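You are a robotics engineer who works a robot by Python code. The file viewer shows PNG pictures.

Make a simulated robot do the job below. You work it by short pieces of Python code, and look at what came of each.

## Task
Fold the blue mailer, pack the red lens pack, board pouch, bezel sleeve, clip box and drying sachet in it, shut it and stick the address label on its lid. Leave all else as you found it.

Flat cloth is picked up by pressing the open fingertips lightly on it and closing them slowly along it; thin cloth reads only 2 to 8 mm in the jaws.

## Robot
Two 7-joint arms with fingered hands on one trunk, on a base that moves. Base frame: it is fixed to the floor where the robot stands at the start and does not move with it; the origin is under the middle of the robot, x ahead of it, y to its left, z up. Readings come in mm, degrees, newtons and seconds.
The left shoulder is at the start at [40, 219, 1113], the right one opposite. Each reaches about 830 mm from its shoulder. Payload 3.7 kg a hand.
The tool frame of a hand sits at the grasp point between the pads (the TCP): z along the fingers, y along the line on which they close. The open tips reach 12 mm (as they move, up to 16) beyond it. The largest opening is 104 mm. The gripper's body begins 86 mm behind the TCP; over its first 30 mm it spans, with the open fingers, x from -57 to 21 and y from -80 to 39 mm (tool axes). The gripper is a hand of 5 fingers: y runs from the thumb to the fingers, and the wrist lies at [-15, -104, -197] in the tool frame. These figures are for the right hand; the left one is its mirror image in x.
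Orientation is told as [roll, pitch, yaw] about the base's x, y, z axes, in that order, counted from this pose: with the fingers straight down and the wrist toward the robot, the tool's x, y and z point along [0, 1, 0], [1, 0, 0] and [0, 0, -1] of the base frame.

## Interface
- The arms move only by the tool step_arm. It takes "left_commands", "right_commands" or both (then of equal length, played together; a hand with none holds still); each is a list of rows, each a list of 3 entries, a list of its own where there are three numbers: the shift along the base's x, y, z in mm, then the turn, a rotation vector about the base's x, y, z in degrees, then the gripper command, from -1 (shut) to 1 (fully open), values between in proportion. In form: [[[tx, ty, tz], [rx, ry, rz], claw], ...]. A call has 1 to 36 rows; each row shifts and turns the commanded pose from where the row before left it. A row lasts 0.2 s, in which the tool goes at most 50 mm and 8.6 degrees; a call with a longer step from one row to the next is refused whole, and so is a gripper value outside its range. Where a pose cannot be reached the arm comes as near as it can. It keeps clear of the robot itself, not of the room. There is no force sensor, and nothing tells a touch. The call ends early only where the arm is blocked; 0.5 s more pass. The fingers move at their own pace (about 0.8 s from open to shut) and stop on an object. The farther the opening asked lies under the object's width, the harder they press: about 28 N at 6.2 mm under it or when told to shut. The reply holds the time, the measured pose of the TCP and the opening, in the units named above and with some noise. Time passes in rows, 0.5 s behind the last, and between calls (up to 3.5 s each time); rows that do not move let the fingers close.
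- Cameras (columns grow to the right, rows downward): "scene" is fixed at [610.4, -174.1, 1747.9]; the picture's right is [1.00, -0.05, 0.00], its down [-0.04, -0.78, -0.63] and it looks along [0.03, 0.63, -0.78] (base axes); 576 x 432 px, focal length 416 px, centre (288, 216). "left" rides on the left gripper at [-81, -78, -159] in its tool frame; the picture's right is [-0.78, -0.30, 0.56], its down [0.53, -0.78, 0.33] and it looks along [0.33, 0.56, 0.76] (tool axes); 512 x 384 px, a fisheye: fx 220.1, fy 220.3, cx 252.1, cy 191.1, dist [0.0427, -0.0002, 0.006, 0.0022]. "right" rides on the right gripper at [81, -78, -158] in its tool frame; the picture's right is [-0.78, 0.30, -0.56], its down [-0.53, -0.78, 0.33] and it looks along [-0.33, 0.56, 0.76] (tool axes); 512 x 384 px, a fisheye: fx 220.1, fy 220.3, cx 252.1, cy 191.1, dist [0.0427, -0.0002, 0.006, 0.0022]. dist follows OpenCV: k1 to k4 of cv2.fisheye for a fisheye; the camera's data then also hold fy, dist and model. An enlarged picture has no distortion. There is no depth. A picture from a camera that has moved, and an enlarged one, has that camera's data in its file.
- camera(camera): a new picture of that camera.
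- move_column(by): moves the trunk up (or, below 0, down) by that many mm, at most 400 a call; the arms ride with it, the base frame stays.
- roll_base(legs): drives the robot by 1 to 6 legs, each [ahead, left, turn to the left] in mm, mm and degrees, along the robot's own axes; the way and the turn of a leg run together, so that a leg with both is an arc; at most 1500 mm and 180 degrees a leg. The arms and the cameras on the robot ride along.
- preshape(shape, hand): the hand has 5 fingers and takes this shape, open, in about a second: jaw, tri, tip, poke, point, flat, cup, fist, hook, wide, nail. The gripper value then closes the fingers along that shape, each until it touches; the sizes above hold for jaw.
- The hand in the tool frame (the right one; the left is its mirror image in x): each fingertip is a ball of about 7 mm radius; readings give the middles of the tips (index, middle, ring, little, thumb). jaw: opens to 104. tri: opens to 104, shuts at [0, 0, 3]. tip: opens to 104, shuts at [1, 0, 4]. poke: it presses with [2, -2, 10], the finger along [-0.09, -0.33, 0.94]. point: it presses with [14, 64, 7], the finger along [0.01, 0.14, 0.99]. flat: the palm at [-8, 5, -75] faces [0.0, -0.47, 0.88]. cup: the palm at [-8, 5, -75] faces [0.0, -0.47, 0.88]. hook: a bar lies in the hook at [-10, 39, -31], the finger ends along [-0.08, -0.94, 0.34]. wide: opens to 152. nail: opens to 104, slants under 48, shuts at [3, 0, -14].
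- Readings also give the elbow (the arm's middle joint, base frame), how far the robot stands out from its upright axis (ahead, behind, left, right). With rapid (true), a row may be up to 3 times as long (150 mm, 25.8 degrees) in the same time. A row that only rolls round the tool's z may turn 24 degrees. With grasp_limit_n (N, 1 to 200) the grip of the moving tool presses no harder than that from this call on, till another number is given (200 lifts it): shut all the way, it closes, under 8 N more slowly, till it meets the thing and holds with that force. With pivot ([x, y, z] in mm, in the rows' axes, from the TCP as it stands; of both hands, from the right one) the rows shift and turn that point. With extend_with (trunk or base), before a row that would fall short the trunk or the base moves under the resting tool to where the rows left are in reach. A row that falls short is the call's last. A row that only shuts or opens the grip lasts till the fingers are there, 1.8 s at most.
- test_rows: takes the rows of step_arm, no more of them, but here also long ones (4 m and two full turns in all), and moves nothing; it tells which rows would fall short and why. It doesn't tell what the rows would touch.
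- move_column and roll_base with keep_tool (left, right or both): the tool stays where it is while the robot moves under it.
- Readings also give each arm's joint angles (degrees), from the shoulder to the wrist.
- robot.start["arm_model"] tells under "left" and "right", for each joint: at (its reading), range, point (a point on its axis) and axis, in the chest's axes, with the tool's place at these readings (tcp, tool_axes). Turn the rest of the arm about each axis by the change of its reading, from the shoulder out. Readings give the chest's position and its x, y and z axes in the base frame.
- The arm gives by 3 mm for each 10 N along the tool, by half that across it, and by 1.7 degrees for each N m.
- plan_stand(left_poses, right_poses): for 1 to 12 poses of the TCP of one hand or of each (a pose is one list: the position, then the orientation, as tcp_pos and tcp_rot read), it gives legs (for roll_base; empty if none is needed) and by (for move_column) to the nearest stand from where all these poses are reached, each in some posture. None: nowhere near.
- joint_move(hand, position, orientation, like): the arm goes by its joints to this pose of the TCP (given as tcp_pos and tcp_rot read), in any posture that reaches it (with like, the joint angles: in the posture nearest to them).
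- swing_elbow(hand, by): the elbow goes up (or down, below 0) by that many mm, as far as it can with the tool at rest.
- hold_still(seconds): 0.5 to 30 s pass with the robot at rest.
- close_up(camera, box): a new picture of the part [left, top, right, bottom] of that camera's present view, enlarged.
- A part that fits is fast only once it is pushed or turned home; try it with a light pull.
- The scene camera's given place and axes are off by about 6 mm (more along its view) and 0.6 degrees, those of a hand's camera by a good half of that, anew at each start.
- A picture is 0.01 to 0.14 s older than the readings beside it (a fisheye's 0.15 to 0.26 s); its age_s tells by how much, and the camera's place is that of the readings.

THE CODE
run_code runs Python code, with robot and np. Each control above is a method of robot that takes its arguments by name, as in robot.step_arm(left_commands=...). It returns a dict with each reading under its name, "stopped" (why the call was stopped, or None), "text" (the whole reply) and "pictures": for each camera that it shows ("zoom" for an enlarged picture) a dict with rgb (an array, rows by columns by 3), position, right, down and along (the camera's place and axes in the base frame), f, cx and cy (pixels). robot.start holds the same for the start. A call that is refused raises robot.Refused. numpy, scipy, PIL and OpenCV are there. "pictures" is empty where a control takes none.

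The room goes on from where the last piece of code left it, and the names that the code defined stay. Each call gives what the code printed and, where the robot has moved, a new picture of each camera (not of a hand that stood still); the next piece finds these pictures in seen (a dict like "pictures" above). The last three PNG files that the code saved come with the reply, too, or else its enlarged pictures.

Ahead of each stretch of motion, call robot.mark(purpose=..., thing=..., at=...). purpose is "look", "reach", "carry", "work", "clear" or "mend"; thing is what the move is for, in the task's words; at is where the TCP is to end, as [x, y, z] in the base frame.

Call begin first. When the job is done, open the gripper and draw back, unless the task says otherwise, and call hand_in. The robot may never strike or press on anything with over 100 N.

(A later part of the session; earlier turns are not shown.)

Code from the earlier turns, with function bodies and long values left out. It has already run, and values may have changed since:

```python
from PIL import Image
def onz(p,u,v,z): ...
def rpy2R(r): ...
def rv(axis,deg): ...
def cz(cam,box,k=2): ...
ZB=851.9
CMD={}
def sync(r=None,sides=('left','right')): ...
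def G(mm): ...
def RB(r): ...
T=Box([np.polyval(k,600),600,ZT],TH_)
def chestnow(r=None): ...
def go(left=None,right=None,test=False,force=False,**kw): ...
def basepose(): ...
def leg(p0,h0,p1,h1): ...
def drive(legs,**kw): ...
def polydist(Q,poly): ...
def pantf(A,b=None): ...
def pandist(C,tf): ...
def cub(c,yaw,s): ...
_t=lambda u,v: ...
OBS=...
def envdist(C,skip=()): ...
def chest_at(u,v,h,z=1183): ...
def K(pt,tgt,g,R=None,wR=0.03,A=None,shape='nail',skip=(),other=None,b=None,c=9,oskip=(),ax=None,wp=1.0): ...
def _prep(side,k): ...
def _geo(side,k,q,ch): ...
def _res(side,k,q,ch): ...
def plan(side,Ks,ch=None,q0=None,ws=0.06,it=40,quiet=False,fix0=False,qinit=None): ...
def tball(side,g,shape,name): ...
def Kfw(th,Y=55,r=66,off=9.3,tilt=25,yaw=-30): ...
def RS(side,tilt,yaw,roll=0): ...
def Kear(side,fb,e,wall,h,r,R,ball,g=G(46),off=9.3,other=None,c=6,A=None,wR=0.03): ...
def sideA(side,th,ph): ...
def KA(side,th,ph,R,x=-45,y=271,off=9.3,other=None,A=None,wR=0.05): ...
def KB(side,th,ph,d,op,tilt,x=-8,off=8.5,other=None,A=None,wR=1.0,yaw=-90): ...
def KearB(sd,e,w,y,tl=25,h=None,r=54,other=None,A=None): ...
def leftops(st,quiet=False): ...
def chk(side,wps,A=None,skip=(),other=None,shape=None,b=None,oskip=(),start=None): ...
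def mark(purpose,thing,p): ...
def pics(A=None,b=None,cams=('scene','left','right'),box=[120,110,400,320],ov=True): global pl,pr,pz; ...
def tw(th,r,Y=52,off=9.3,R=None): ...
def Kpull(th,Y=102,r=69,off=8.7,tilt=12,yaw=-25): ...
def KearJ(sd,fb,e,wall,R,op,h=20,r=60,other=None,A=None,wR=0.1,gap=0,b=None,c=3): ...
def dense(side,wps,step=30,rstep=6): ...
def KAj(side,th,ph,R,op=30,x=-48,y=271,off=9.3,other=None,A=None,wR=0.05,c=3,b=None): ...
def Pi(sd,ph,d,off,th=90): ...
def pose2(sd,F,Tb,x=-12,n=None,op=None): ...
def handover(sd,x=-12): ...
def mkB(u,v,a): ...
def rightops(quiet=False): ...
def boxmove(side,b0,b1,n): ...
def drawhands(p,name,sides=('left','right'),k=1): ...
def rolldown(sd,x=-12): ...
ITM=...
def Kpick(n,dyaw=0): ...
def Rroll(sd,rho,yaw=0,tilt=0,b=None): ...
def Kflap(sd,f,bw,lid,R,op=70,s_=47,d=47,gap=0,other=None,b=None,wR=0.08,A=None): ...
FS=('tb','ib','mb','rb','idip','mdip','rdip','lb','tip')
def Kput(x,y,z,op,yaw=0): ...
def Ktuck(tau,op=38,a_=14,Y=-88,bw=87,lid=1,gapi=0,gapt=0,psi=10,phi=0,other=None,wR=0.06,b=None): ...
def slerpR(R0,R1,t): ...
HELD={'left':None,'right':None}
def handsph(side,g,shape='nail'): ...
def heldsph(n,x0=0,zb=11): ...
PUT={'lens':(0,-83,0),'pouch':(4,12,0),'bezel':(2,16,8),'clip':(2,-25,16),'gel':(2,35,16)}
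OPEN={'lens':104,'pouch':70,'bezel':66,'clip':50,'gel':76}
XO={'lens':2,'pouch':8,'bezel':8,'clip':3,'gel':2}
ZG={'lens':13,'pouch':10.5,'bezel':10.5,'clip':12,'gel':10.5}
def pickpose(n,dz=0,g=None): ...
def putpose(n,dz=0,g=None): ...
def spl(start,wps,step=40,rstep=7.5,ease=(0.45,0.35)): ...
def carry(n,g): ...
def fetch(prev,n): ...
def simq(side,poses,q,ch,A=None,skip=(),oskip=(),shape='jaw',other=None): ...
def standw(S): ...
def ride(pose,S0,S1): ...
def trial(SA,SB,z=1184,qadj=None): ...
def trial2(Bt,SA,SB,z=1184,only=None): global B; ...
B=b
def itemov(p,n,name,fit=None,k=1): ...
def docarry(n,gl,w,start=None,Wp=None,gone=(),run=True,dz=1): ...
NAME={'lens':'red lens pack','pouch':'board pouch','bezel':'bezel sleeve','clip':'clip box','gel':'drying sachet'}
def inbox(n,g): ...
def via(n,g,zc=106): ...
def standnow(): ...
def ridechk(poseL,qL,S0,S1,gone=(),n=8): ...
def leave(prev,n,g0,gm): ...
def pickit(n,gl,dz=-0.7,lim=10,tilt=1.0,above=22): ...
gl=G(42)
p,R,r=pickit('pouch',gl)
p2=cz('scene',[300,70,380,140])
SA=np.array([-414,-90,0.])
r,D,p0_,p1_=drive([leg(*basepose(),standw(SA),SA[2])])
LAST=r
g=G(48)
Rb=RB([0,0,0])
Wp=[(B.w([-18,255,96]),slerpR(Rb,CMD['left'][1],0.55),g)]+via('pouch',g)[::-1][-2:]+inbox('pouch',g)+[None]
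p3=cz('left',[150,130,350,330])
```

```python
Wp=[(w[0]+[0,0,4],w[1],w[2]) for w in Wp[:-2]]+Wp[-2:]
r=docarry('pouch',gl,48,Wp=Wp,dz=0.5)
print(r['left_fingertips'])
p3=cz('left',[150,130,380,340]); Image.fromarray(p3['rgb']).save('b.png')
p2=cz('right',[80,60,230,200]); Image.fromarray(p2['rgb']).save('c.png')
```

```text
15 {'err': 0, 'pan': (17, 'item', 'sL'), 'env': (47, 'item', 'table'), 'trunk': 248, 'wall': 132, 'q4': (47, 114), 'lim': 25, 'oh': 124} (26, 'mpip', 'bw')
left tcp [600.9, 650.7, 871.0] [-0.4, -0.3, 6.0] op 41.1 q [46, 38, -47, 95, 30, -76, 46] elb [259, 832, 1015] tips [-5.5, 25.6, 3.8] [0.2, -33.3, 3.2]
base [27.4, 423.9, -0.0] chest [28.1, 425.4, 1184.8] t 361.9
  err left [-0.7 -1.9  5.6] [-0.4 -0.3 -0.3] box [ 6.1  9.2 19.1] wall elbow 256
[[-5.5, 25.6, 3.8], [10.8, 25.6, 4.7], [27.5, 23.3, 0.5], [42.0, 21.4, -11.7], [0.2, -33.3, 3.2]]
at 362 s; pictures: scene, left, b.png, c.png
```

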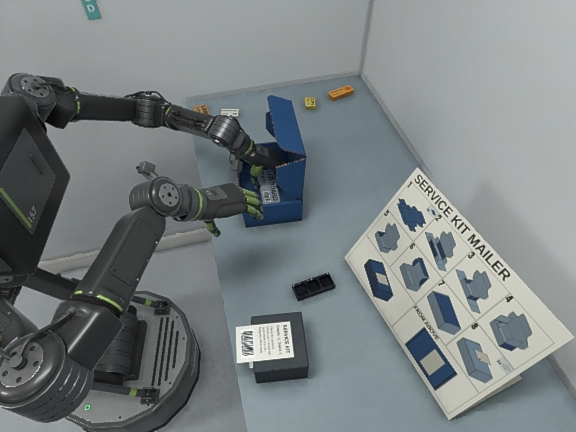

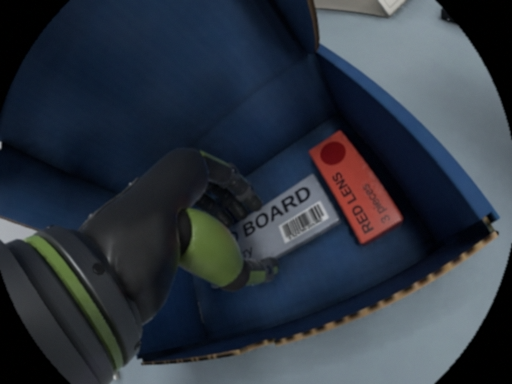

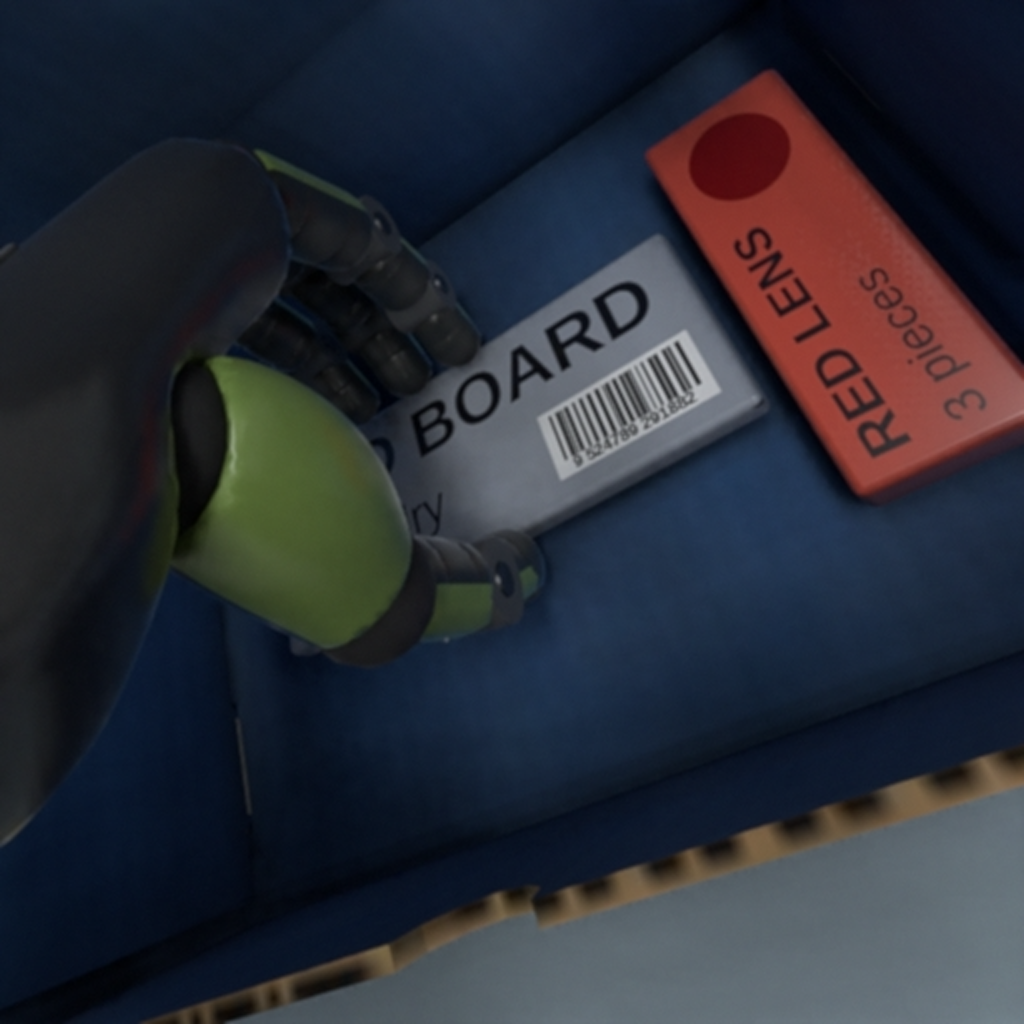

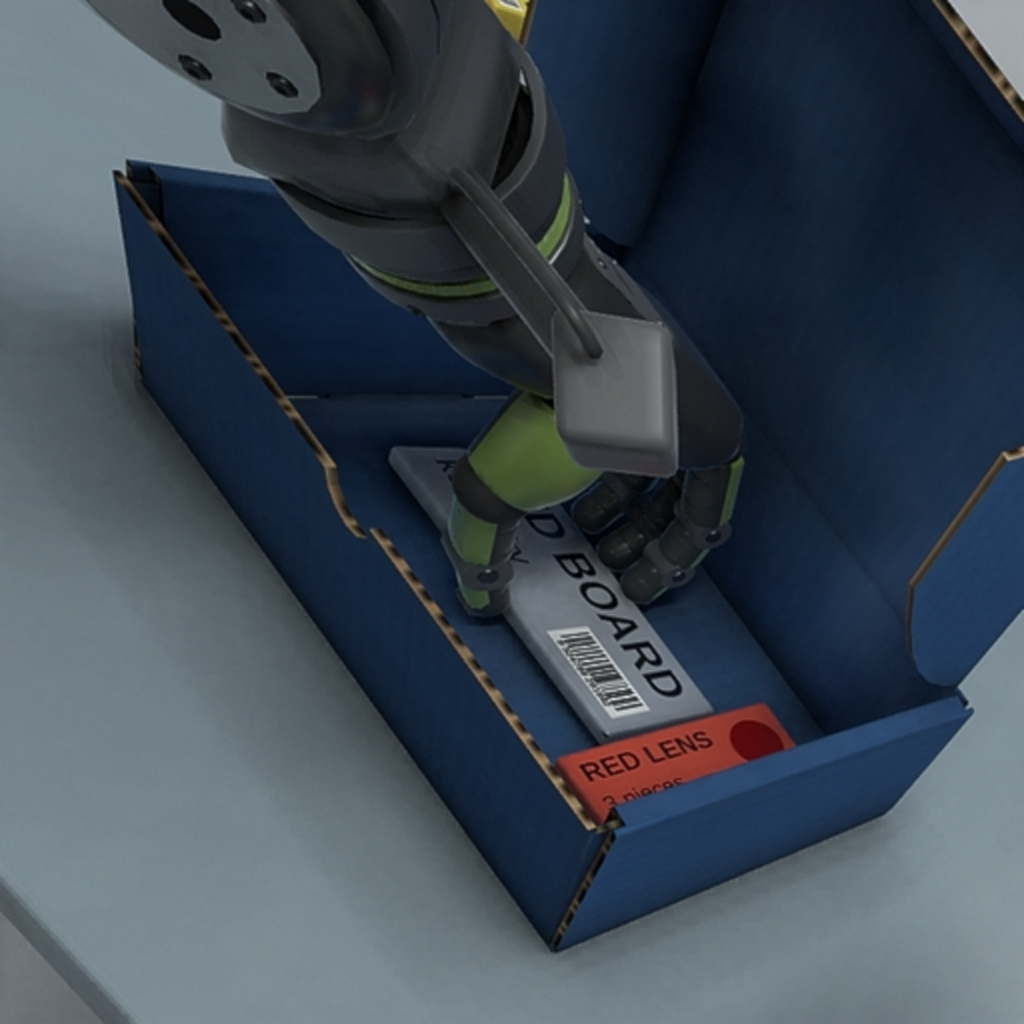

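```python
p,R,_=CMD['left']; g0=G(64)
mark('clear',NAME['pouch'],p+[0,0,60])
r=go(left=[(p+[0,0,3],R,g0,1),(p+[0,0,5],R,g0,1)],quiet=True,grasp_limit_n=200)
W=leave('pouch','bezel',g0,g0)+via('bezel',G(OPEN['bezel']))[2:]+[pickpose('bezel',30)]
P=spl(CMD['left'],W)
q,st,_=simq('left',P[1:],np.array(LAST['left_joint angles']),chestnow(),oskip=['bezel'],other=tuple(CMD['right'])+('jaw',)); print(len(P),st,q.round())
assert st['err']<2 and st['pan'][0]>5 and st['wall']>90
mark('reach',NAME['bezel'],pickpose('bezel')[0])
r=go(left=P)
p3=cz('left',[130,130,380,340]); itemov(p3,'bezel','b.png')
p2=cz('right',[80,60,230,200]); Image.fromarray(p2['rgb']).save('c.png')
```

```text
14 {'err': 0, 'pan': (17, 'ib', 'bL'), 'env': (12, 'elb', 'wall'), 'trunk': 251, 'wall': 95, 'q4': (99, 114), 'lim': 26, 'oh': 124} [ 12. 110. -52. 106.  64. -15.  49.]
left tcp [386.1, 976.7, 890.6] [-0.3, 0.0, 14.5] op 65.1 q [15, 110, -53, 107, 66, -16, 46] elb [54, 946, 1277] tips [-6.5, 39.0, 4.2] [0.4, -40.3, 2.4]
base [27.4, 423.9, -0.0] chest [27.5, 426.4, 1183.7] t 367.3
  err left [-0.9  0.8  1.2] [-0.3 -0.1 -0.1] box [-171.4  356.9   38.7] wall elbow 102
at 367 s; pictures: scene, left, b.png, c.png
```

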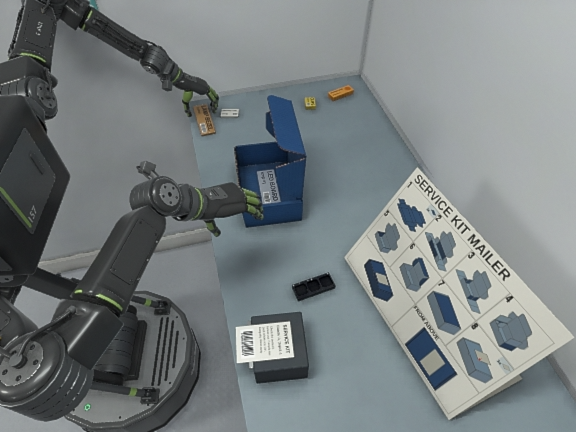

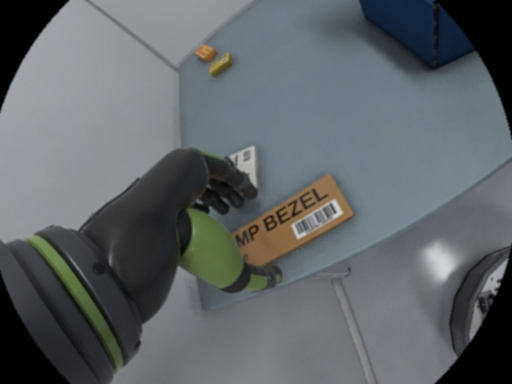

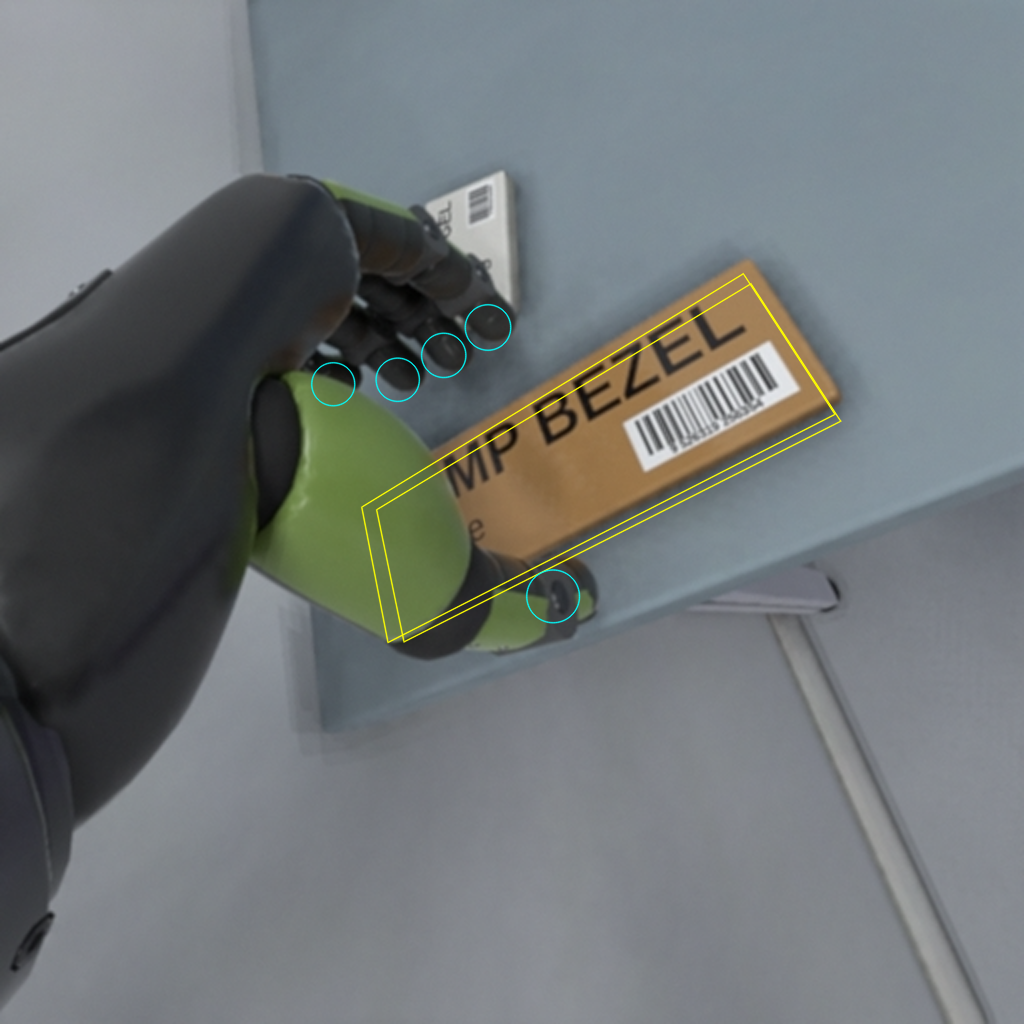

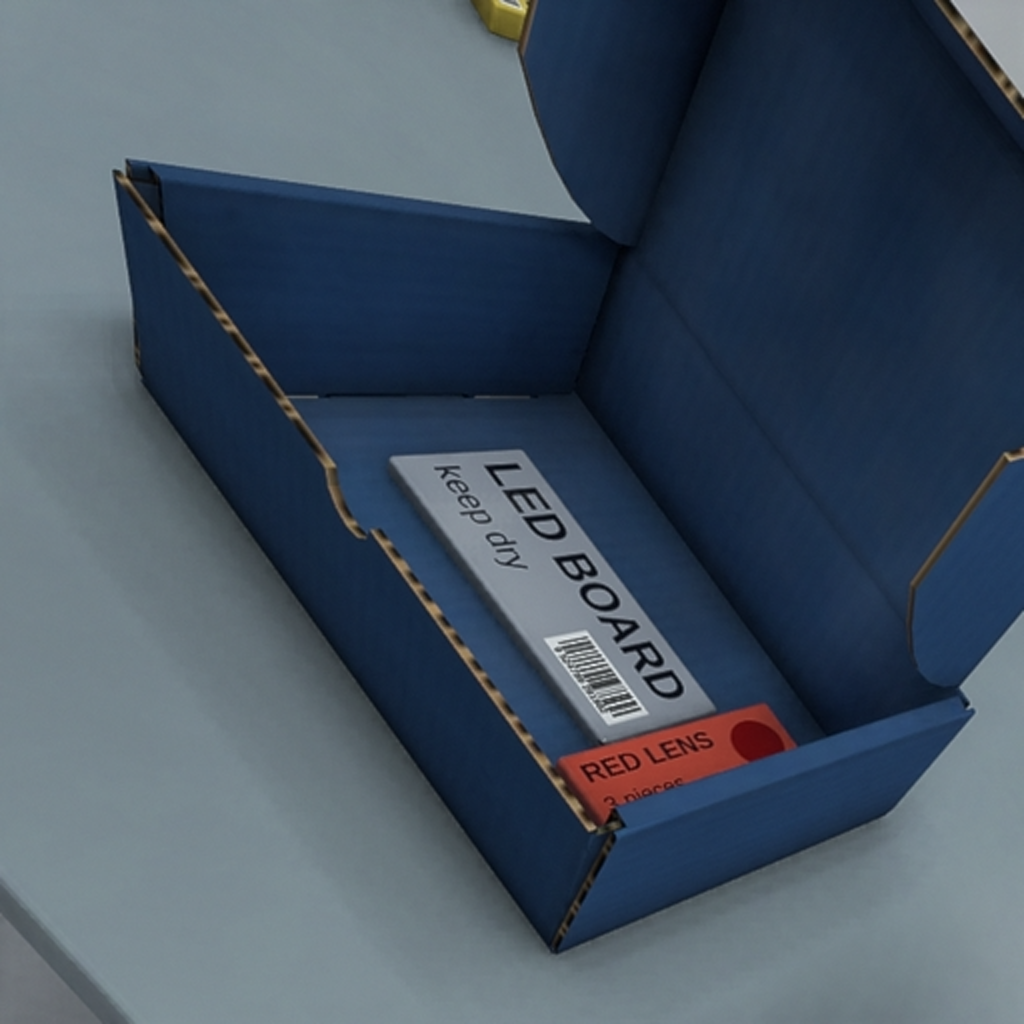

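```python
c=np.array(ITM['bezel'][0])+(rv([0,0,1],14.6)@[3,-2.5,0])[:2]; ITM['bezel']=(tuple(c),14.6,(47,156,8))
ZG['bezel']=10.5; gl=G(36)
pk=pickpose('bezel',-0.7); Rk=rpy2R([0,-1,0]); Rk=rv([0,0,1],14.6)@Rk
mark('reach',NAME['bezel'],pk[0])
r=go(left=[(pk[0]+[0,0,14],Rk,None,1),(pk[0]+[0,0,3],Rk,None,1),(pk[0],Rk,None,1)])
r=go(left=[(None,None,gl,1)],grasp_limit_n=5); print(r['left_fingertips'])
p3=cz('left',[130,130,380,340]); itemov(p3,'bezel','b.png')
p2=cz('scene',[175,80,255,145]); Image.fromarray(p2['rgb']).save('a.png')
```

```text
left tcp [391.2, 974.1, 863.0] [0.0, -1.0, 14.5] op 64.8 q [19, 104, -58, 105, 55, -17, 53] elb [55, 954, 1244] tips [-6.5, 39.0, 4.2] [0.4, -40.3, 2.4]
base [27.4, 423.9, -0.0] chest [28.2, 424.5, 1183.0] t 368.3
  err left [ 0.7 -0.1  4.3] [ 0.  -0.  -0.1] box [-166.6  353.7   11.1] wall elbow 94
left tcp [388.8, 973.8, 861.8] [-0.1, -0.7, 14.4] op 45.0 q [19, 104, -58, 105, 56, -17, 53] elb [55, 958, 1248] tips [-6.3, 24.7, 3.7] [0.6, -35.9, 2.3]
base [27.3, 423.9, 0.1] chest [28.0, 424.7, 1182.9] t 369.2
  err left [-1.7 -0.4  3.1] [-0.2  0.3 -0.2] box [-169.1  353.7    9.9] wall elbow 90
[[-6.3, 24.7, 3.7], [10.9, 24.8, 4.1], [27.5, 25.8, 0.2], [43.0, 28.0, -12.3], [0.6, -35.9, 2.3]]
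at 369 s; pictures: scene, left, b.png, a.png
```

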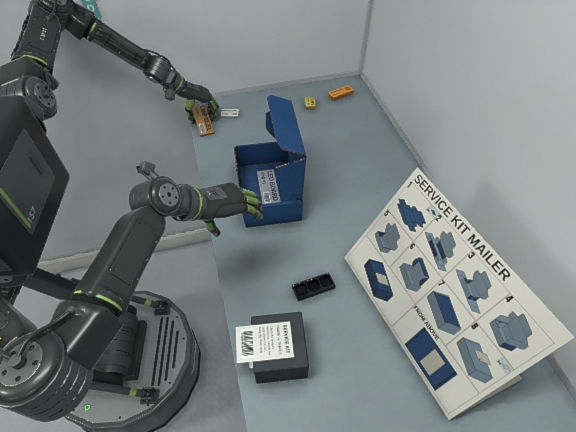

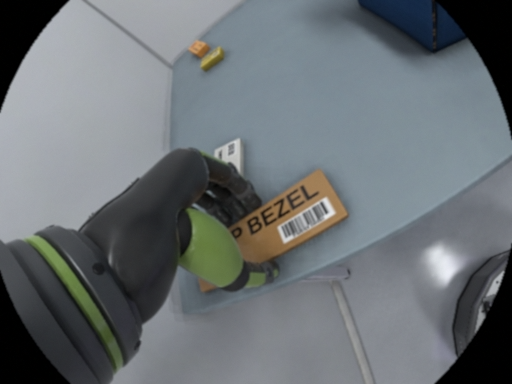

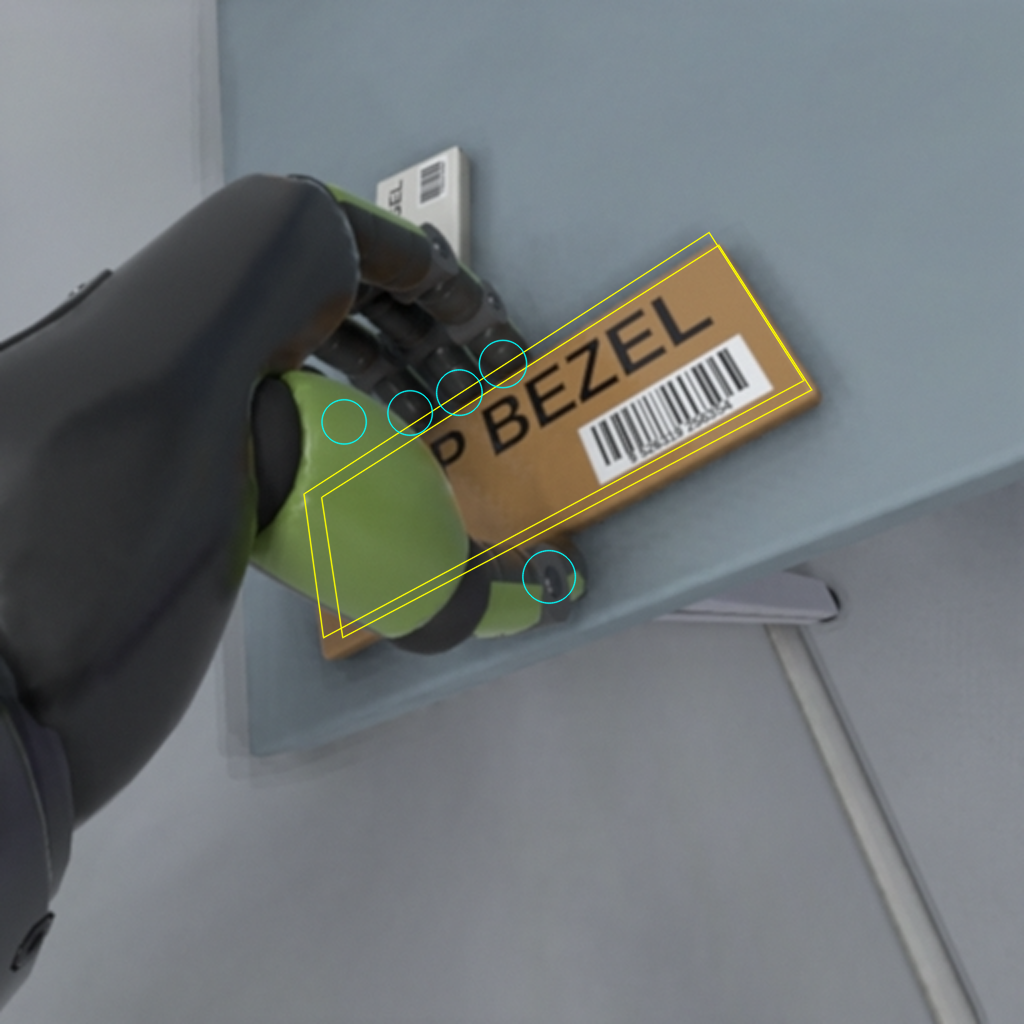

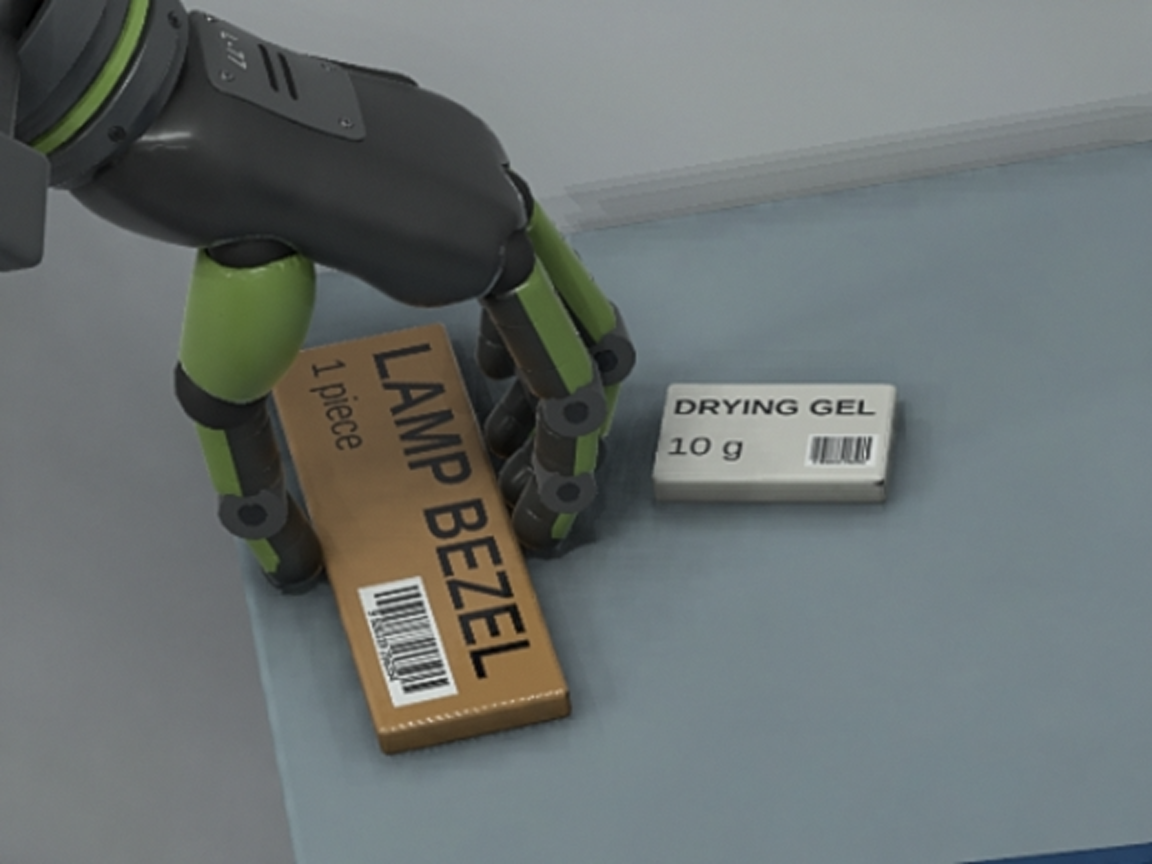

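```python
XO['bezel']=4; ZG['bezel']=13; PUT['bezel']=(8,18,8); ITM['bezel']=(ITM['bezel'][0],14.6,(47,159,9))
p,R,_=CMD['left']; g=G(46)
mark('carry',NAME['bezel'],putpose('bezel')[0])
r=go(left=[(p+[0,0,7],R,gl,1),(p+[0,0,16],R,gl,1),(p+[0,0,32],R,gl,1)],force=True); print(r['left_fingertips'])
p3=cz('left',[130,130,380,340]); Image.fromarray(p3['rgb']).save('a.png')
assert r['left_opening']>40
Wp=[(w[0]+[0,0,4],w[1],w[2]) for w in via('bezel',g)[::-1]+inbox('bezel',g)[:1]]+inbox('bezel',g)[1:]+[None]
g=G(46); HELD['left']=heldsph('bezel',4,14); Wp[-1]=putpose('bezel',2,g); P=spl((CMD['left'][0],CMD['left'][1],g),Wp)
q,st,Q=simq('left',P[:-2],np.array(LAST['left_joint angles']),chestnow(),oskip=['bezel'],other=tuple(CMD['right'])+('jaw',)); HELD['left']=None; print(len(P),st,q.round())
assert st['err']<3 and st['pan'][0]>5 and st['wall']>78
r=go(left=[(x[0],x[1],gl,1) for x in P],force=True); print(r['left_fingertips'])
p3=cz('left',[130,110,400,350]); Image.fromarray(p3['rgb']).save('b.png')
p2=cz('right',[80,60,230,200]); Image.fromarray(p2['rgb']).save('c.png')
```

```text
left tcp [390.8, 975.4, 890.3] [0.0, -1.1, 14.5] op 40.7 q [17, 109, -54, 107, 62, -17, 49] elb [50, 952, 1271] tips [-5.9, 24.6, 4.5] [1.5, -34.1, 3.0]
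base [27.4, 423.9, -0.0] chest [28.0, 426.6, 1183.1] t 370.8
  err left [ 0.3  1.2 -0.4] [ 0.  -0.1 -0.1] box [-166.9  355.1   38.4] wall elbow 95
[[-5.9, 24.6, 4.5], [10.9, 24.8, 4.1], [28.2, 23.1, 0.2], [41.9, 22.1, -12.4], [1.5, -34.1, 3.0]]
14 {'err': 0, 'pan': (14, 'item', 'bL'), 'env': (10, 'elb', 'wall'), 'trunk': 242, 'wall': 93, 'q4': (98, 114), 'lim': 22, 'oh': 127} [ 48.  37. -41.  98.  32. -85.  42.]
left tcp [601.9, 655.3, 874.0] [-0.3, -0.3, 6.0] op 40.7 q [45, 38, -45, 95, 30, -77, 45] elb [258, 829, 1009] tips [-5.9, 24.6, 4.5] [1.5, -34.1, 3.0]
base [27.4, 423.9, -0.0] chest [29.7, 424.9, 1182.4] t 374.1
  err left [-0.3 -0.4 -0.9] [-0.3 -0.3 -0.3] box [ 7.6 13.6 22.1] wall elbow 258
[[-5.9, 24.6, 4.5], [10.9, 24.8, 4.1], [28.2, 23.1, 0.2], [41.9, 22.1, -12.4], [1.5, -34.1, 3.0]]
at 374 s; pictures: scene, left, a.png, b.png, c.png
```

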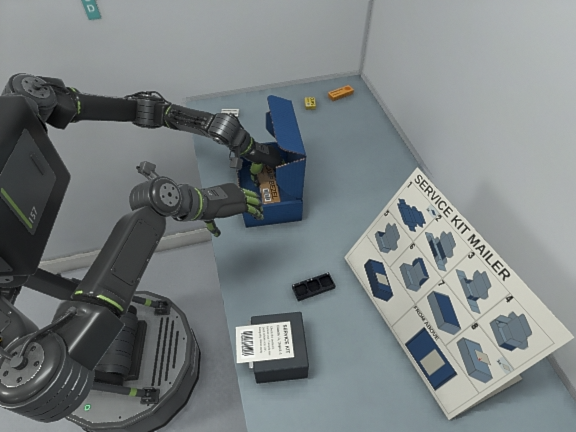

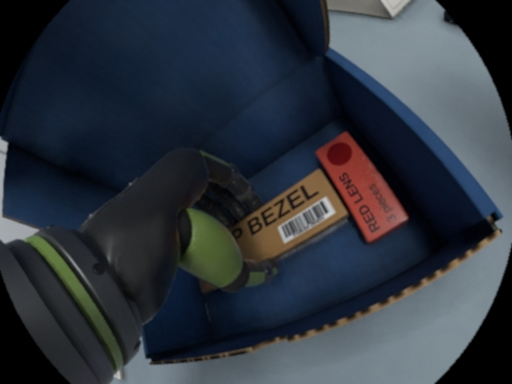

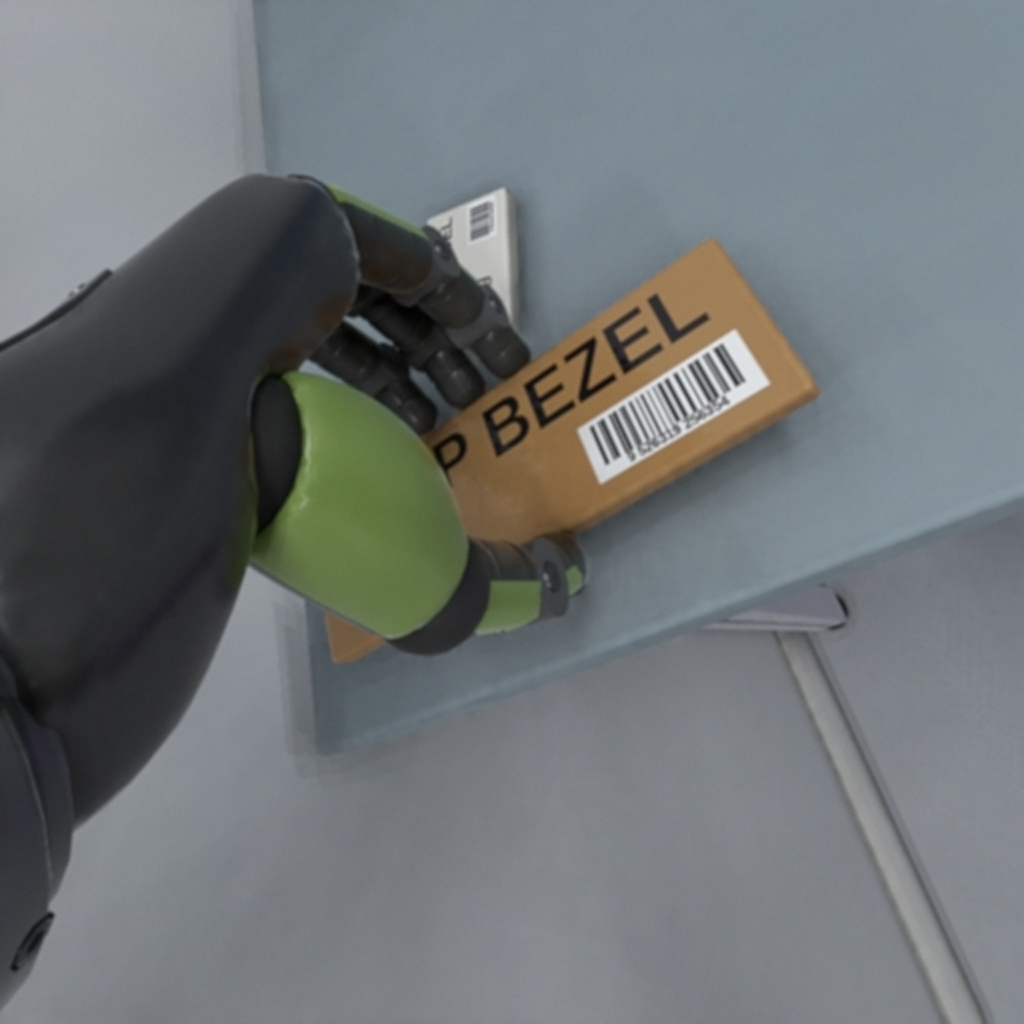

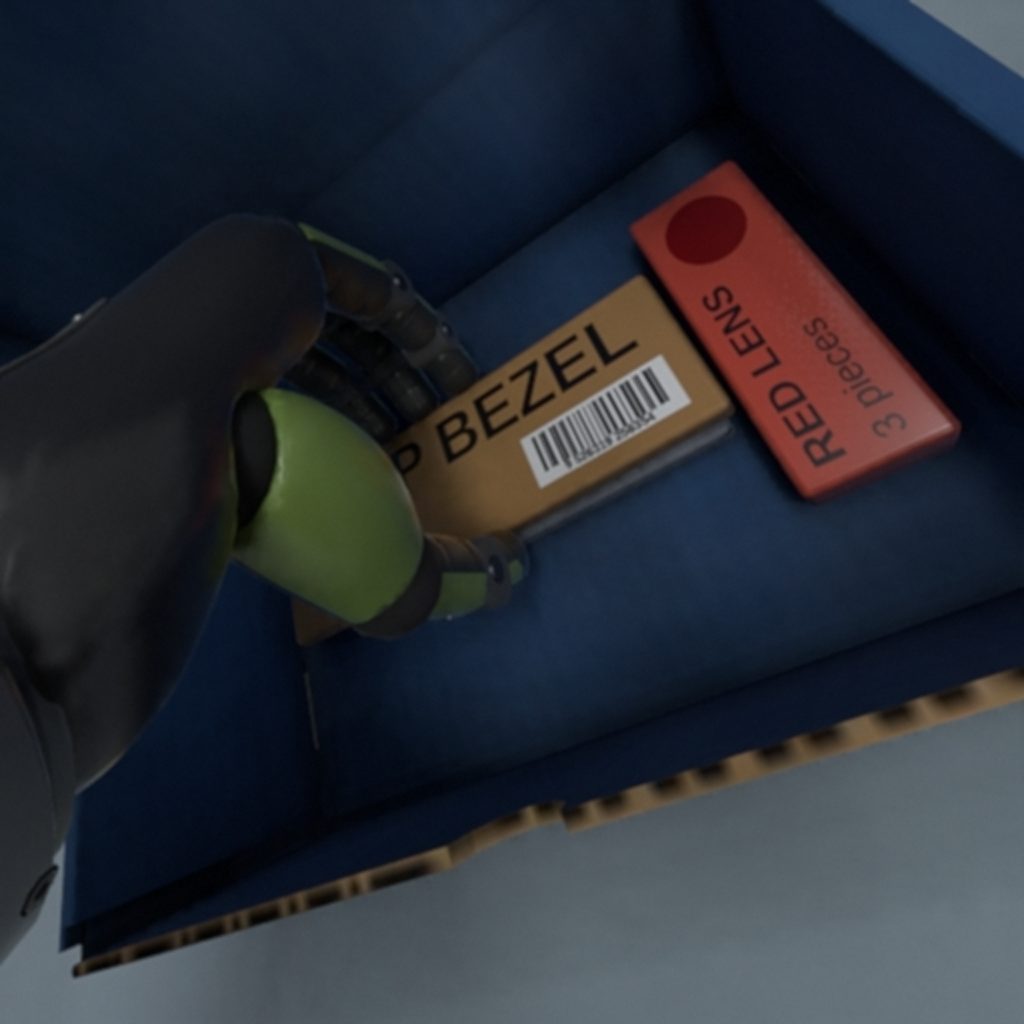

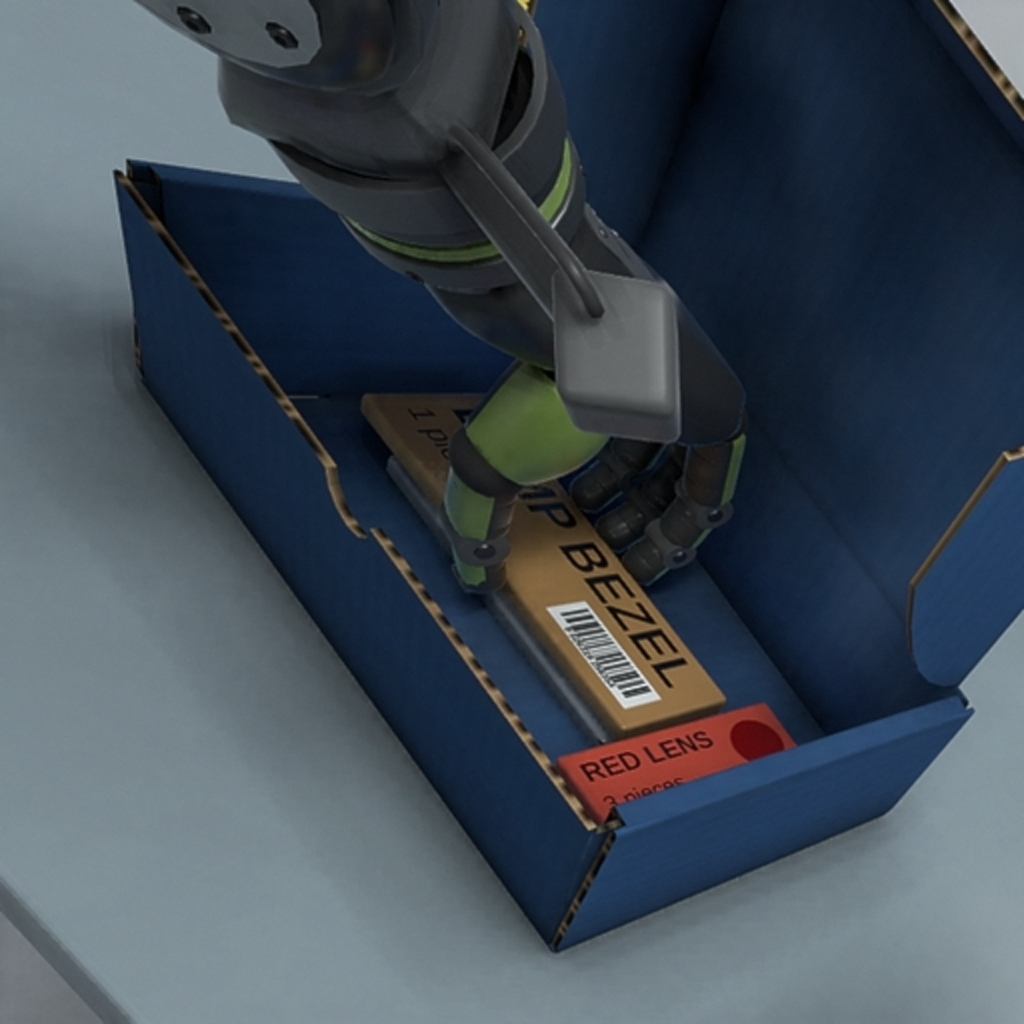

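```python
for nm,pp_,uv,z in (('bez L',p2,(362,396),17.5),('bez R',p2,(618,727),17.5),('bez R2',p2,(724,701),17.5),('wall foot',p2,(310,398),0),('lens',p2,(560,757),19),('lens',p2,(765,705),19),('bezL',p3,(300,643),17),('bezR',p3,(640,277),17),('bezR',p3,(731,404),17),('lens',p3,(631,229),19),('lens',p3,(808,492),19),('lens',p3,(957,425),19),('foot',p3,(316,745),0),('footR',p3,(722,105),0)):
    print(nm,B.l(onz(pp_,*uv,ZB+z)).round(1))
```

```text
bez L [-20.3  96.6  17.5]
bez R [-16.1 -57.8  17.5]
bez R2 [ 30.4 -58.8  17.5]
wall foot [-27.6 113.1   0. ]
lens [-42.8 -63.8  19. ]
lens [ 45.1 -66.1  19. ]
bezL [-21.   95.7  17. ]
bezR [ 27.7 -58.8  17. ]
bezR [-18.1 -60.6  17. ]
lens [ 42.5 -64.2  19. ]
lens [-44.2 -64.1  19. ]
lens [-44.5 -95.4  19. ]
foot [-48.8 112.2   0. ]
footR [  77.2 -109.6    0. ]
at 374 s; pictures: none, as the robot has not moved
```

```python
OBS.pop('bezel',None)
p,R,_=CMD['left']; g0=G(62)
SA=standnow(); SB2=np.array([-338,5,-10.5])
M=ride(pickpose('clip',44),SB2,SA); print(B.l(M[0]),T.l(M[0]))
if T.l(M[0])[1]>365: M=(M[0]-T.R@[0,T.l(M[0])[1]-365,0],M[1],M[2])
W=leave('bezel','clip',g0,g0)+[(B.w([-22,255,92]),slerpR(RB([0,0,0]),M[1],0.6),M[2]),M]
P=spl((p-[0,0,1],R,g0),W)
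q,st,_=simq('left',P[1:],np.array(LAST['left_joint angles']),chestnow(),other=tuple(CMD['right'])+('jaw',)); print(len(P),st,q.round())
ridechk(M,q,SA,SB2)
q2,st2,_=simq('left',[pickpose('clip',44),pickpose('clip',0)],q,chest_at(*SB2,1184),oskip=['clip'],skip=FS); print(st2,q2.round())
assert st['err']<2 and st['pan'][0]>5 and st['wall']>90 and st2['q4'][0]>20
mark('clear',NAME['bezel'],p+[0,0,60])
r=go(left=[(p-[0,0,1],R,gl,1),(None,None,g0,1)],quiet=True,grasp_limit_n=200)
mark('reach',NAME['clip'],pickpose('clip',44)[0])
r=go(left=P)
r,D,p0_,p1_=drive([leg(*basepose(),standw(SB2),SB2[2])]); LAST=r; sync(r); print(standnow())
p3=cz('left',[170,140,340,330]); itemov(p3,'clip','b.png')
p2=cz('right',[20,40,200,210]); Image.fromarray(p2['rgb']).save('c.png')
```

```text
[ 40.8 400.6  53. ] [264.  397.6  56. ]
14 {'err': 0, 'pan': (17, 'ib', 'bL'), 'env': (45, 'mb', 'table'), 'trunk': 250, 'wall': 132, 'q4': (52, 114), 'lim': 25, 'oh': 128} [ 50.  56. -28.  52.  63. -60.  -9.]
  ride left (138, 'cam', 'lfL') (32, 'mb', 'clip') wall 132 end T [414. 331.  56.]
  ride right (114, 'ib', 'lfR') (154, 'tb', 'stand') wall 785 end T [ 105. -228.  211.]
{'err': 0, 'pan': (171, 'cam', 'lfL'), 'env': (35, 'ldip', 'table'), 'trunk': 289, 'wall': 116, 'q4': (36, 42), 'lim': 34, 'oh': 1000.0} [ 52.  53. -27.  36.  66. -54. -23.]
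left tcp [598.1, 1011.6, 904.1] [0.3, 0.0, 10.1] op 50.0 q [49, 56, -28, 53, 62, -60, -8] elb [217, 902, 1080] tips [-5.8, 31.6, 3.8] [-0.4, -33.6, 3.8]
base [27.4, 423.9, -0.0] chest [29.5, 426.3, 1185.5] t 380.0
  err left [-0.9 -0.  -0.8] [ 0.3  0.1 -0.2] box [ 43.1 368.2  52.2] wall elbow 178
left tcp [752.4, 1009.4, 904.2] [-0.1, 0.1, -0.5] op 50.0 q [49, 56, -27, 53, 62, -60, -8] elb [356, 974, 1079] tips [-5.8, 31.6, 3.8] [-0.4, -33.6, 3.8]
right tcp [566.4, 401.4, 1060.2] [-0.2, -10.0, 23.3] op 73.2 q [99, 41, -91, 115, -116, 57, -130] elb [291, 80, 1225] tips [6.9, 42.8, 4.5] [-0.1, -42.9, 3.1]
base [84.0, 538.7, -10.3] chest [87.0, 539.3, 1185.2] t 381.9
  err left [ 1.  -5.3 -0.7]
  err right [ 0.6 -2.9  0. ]
[-337.5    8.5  -10.3]
at 382 s; pictures: scene, right, left, b.png, c.png
```

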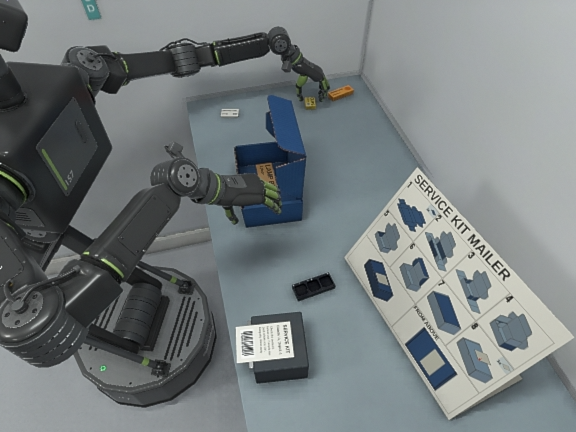

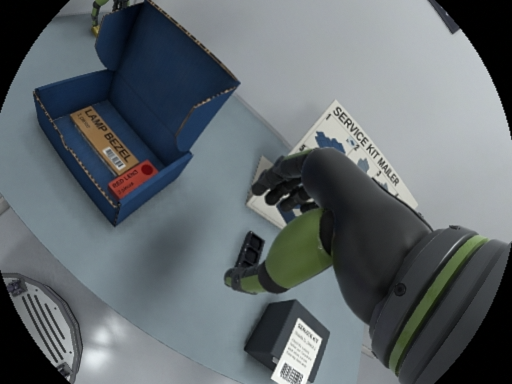

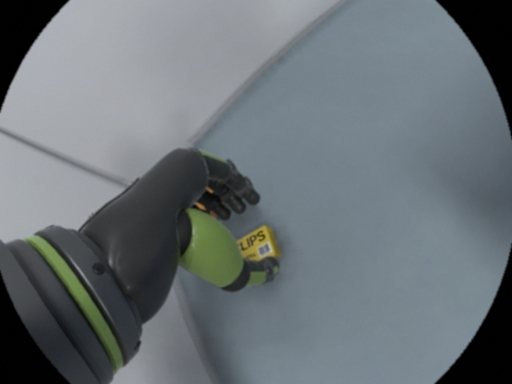

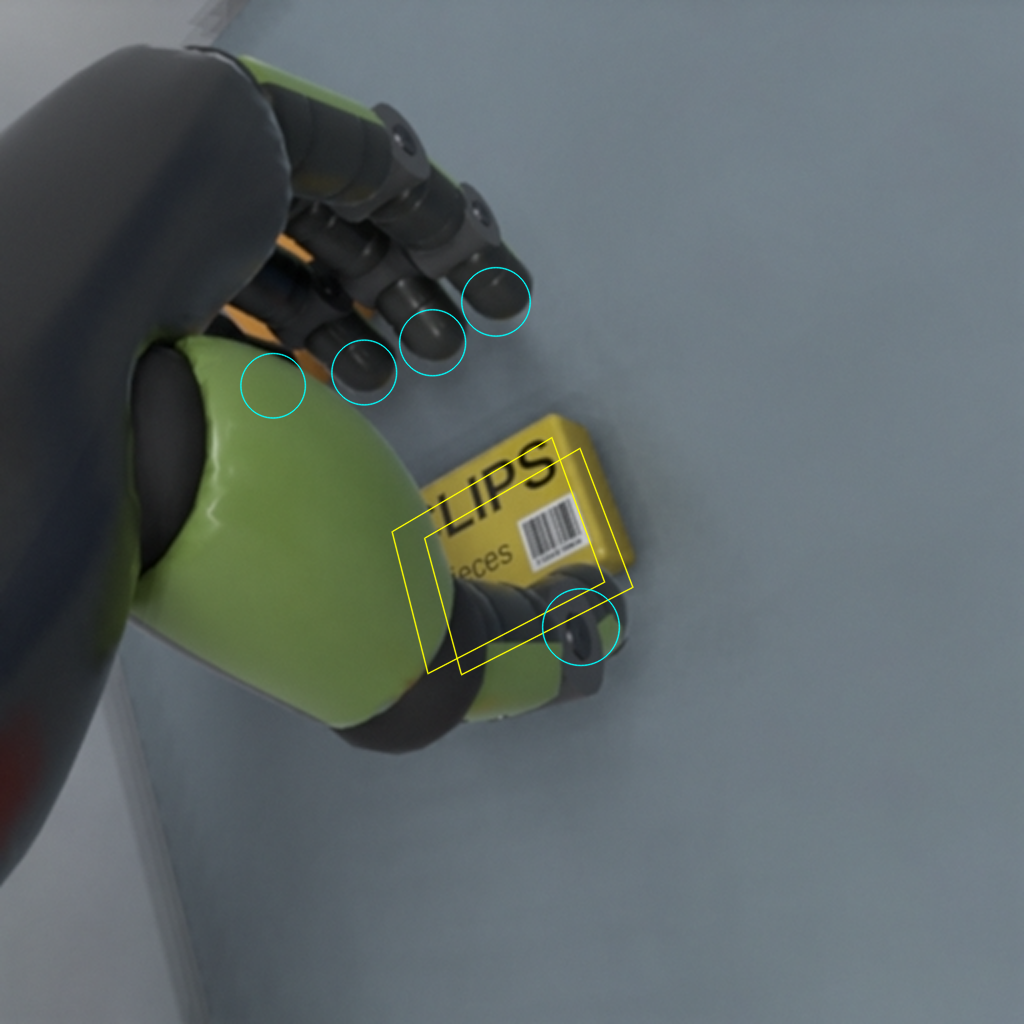

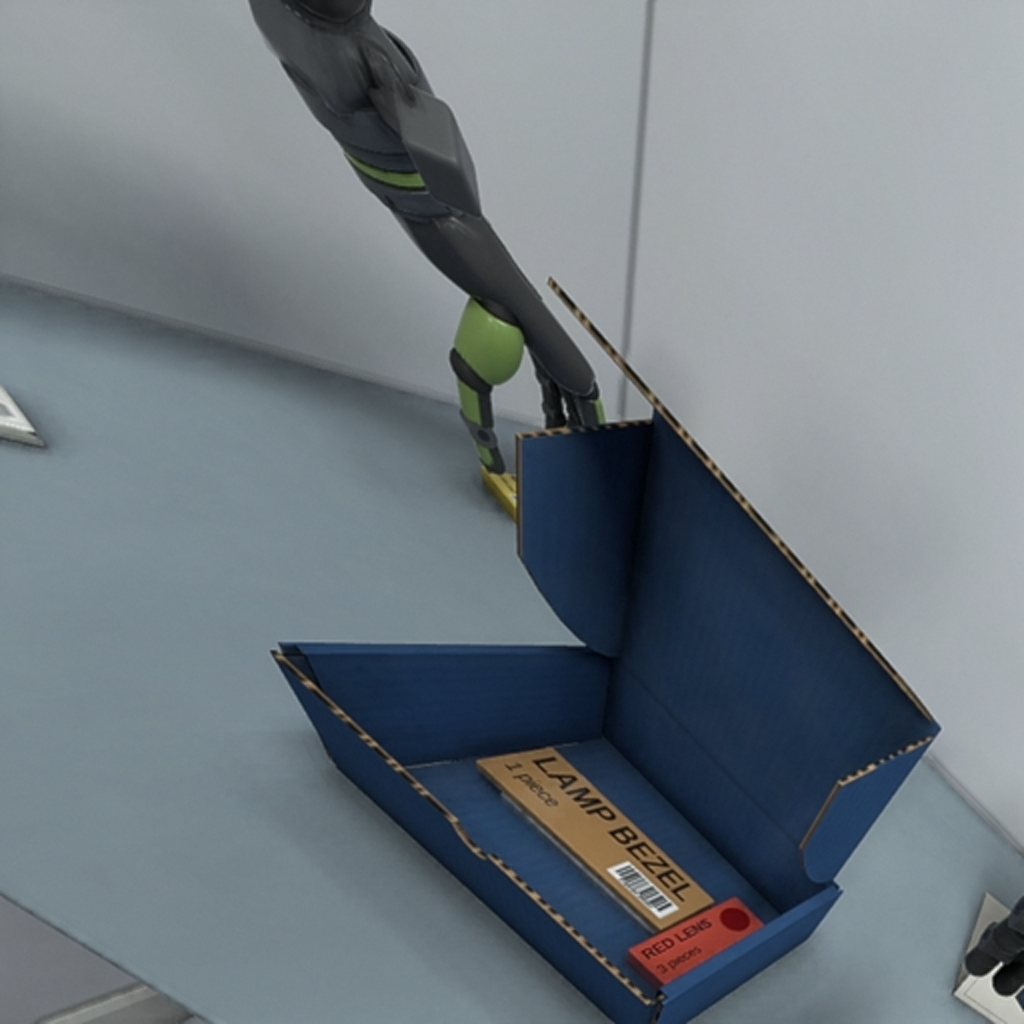

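```python
ITM['clip']=((755.5,1043),-0.2,(34,49,15)); ZG['clip']=14; XO['clip']=3
pk=pickpose('clip'); gl=G(22)
mark('reach',NAME['clip'],pk[0])
r=go(left=spl(CMD['left'],[(pk[0]+[0,-3,26],pk[1],pk[2]),pk],step=24,ease=(0.6,0.3)))
assert r['left_tcp_pos'][2]<pk[0][2]+4
r=go(left=[(None,None,gl,1)],grasp_limit_n=8); print(r['left_fingertips'])
p,R,_=CMD['left']
mark('carry',NAME['clip'],putpose('clip')[0])
r=go(left=[(p+[0,0,9],R,gl,1),(p+[0,-10,28],R,gl,1),(p+[0,-28,46],R,gl,1)]); print(r['left_fingertips'])
p3=cz('left',[170,140,340,330]); itemov(p3,'clip','b.png')
p2=cz('scene',[280,70,360,130]); Image.fromarray(p2['rgb']).save('a.png')
```

```text
left tcp [755.6, 1039.6, 862.1] [-0.1, 0.1, -0.5] op 50.0 q [51, 52, -26, 39, 64, -55, -21] elb [370, 955, 1073] tips [-5.8, 31.6, 3.8] [-0.4, -33.6, 3.8]
base [84.0, 538.6, -10.3] chest [86.6, 538.8, 1185.2] t 383.1
  err left [ 0.1 -0.4 -0.8] [-0.1  0.1 -0.3] box [202.8 378.7  10.2] wall elbow 158
left tcp [755.5, 1039.8, 862.2] [0.0, 0.1, -0.4] op 32.6 q [51, 52, -26, 39, 64, -55, -20] elb [370, 956, 1074] tips [-5.6, 22.1, 3.8] [-1.8, -22.6, 1.6]
base [84.0, 538.6, -10.3] chest [85.7, 538.8, 1185.8] t 384.2
  err left [ 0.  -0.2 -0.7] [ 0.   0.1 -0.2] box [202.7 378.9  10.3] wall elbow 157
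[[-5.6, 22.1, 3.8], [11.8, 22.1, 4.6], [27.6, 20.8, 1.3], [42.9, 19.6, -11.8], [-1.8, -22.6, 1.6]]
left tcp [754.6, 1012.6, 910.4] [0.1, 0.1, -0.3] op 32.3 q [51, 56, -27, 52, 61, -61, -9] elb [361, 969, 1082] tips [-5.5, 21.5, 4.0] [-1.3, -23.6, 2.6]
base [84.0, 538.6, -10.3] chest [85.6, 538.5, 1185.8] t 385.3
  err left [-0.9  0.6  1.5] [ 0.1  0.1 -0.1] box [198.8 351.9  58.5] wall elbow 143
[[-5.5, 21.5, 4.0], [11.0, 22.2, 2.3], [27.7, 21.3, -0.9], [42.9, 19.6, -11.8], [-1.3, -23.6, 2.6]]
at 385 s; pictures: scene, left, b.png, a.png
```

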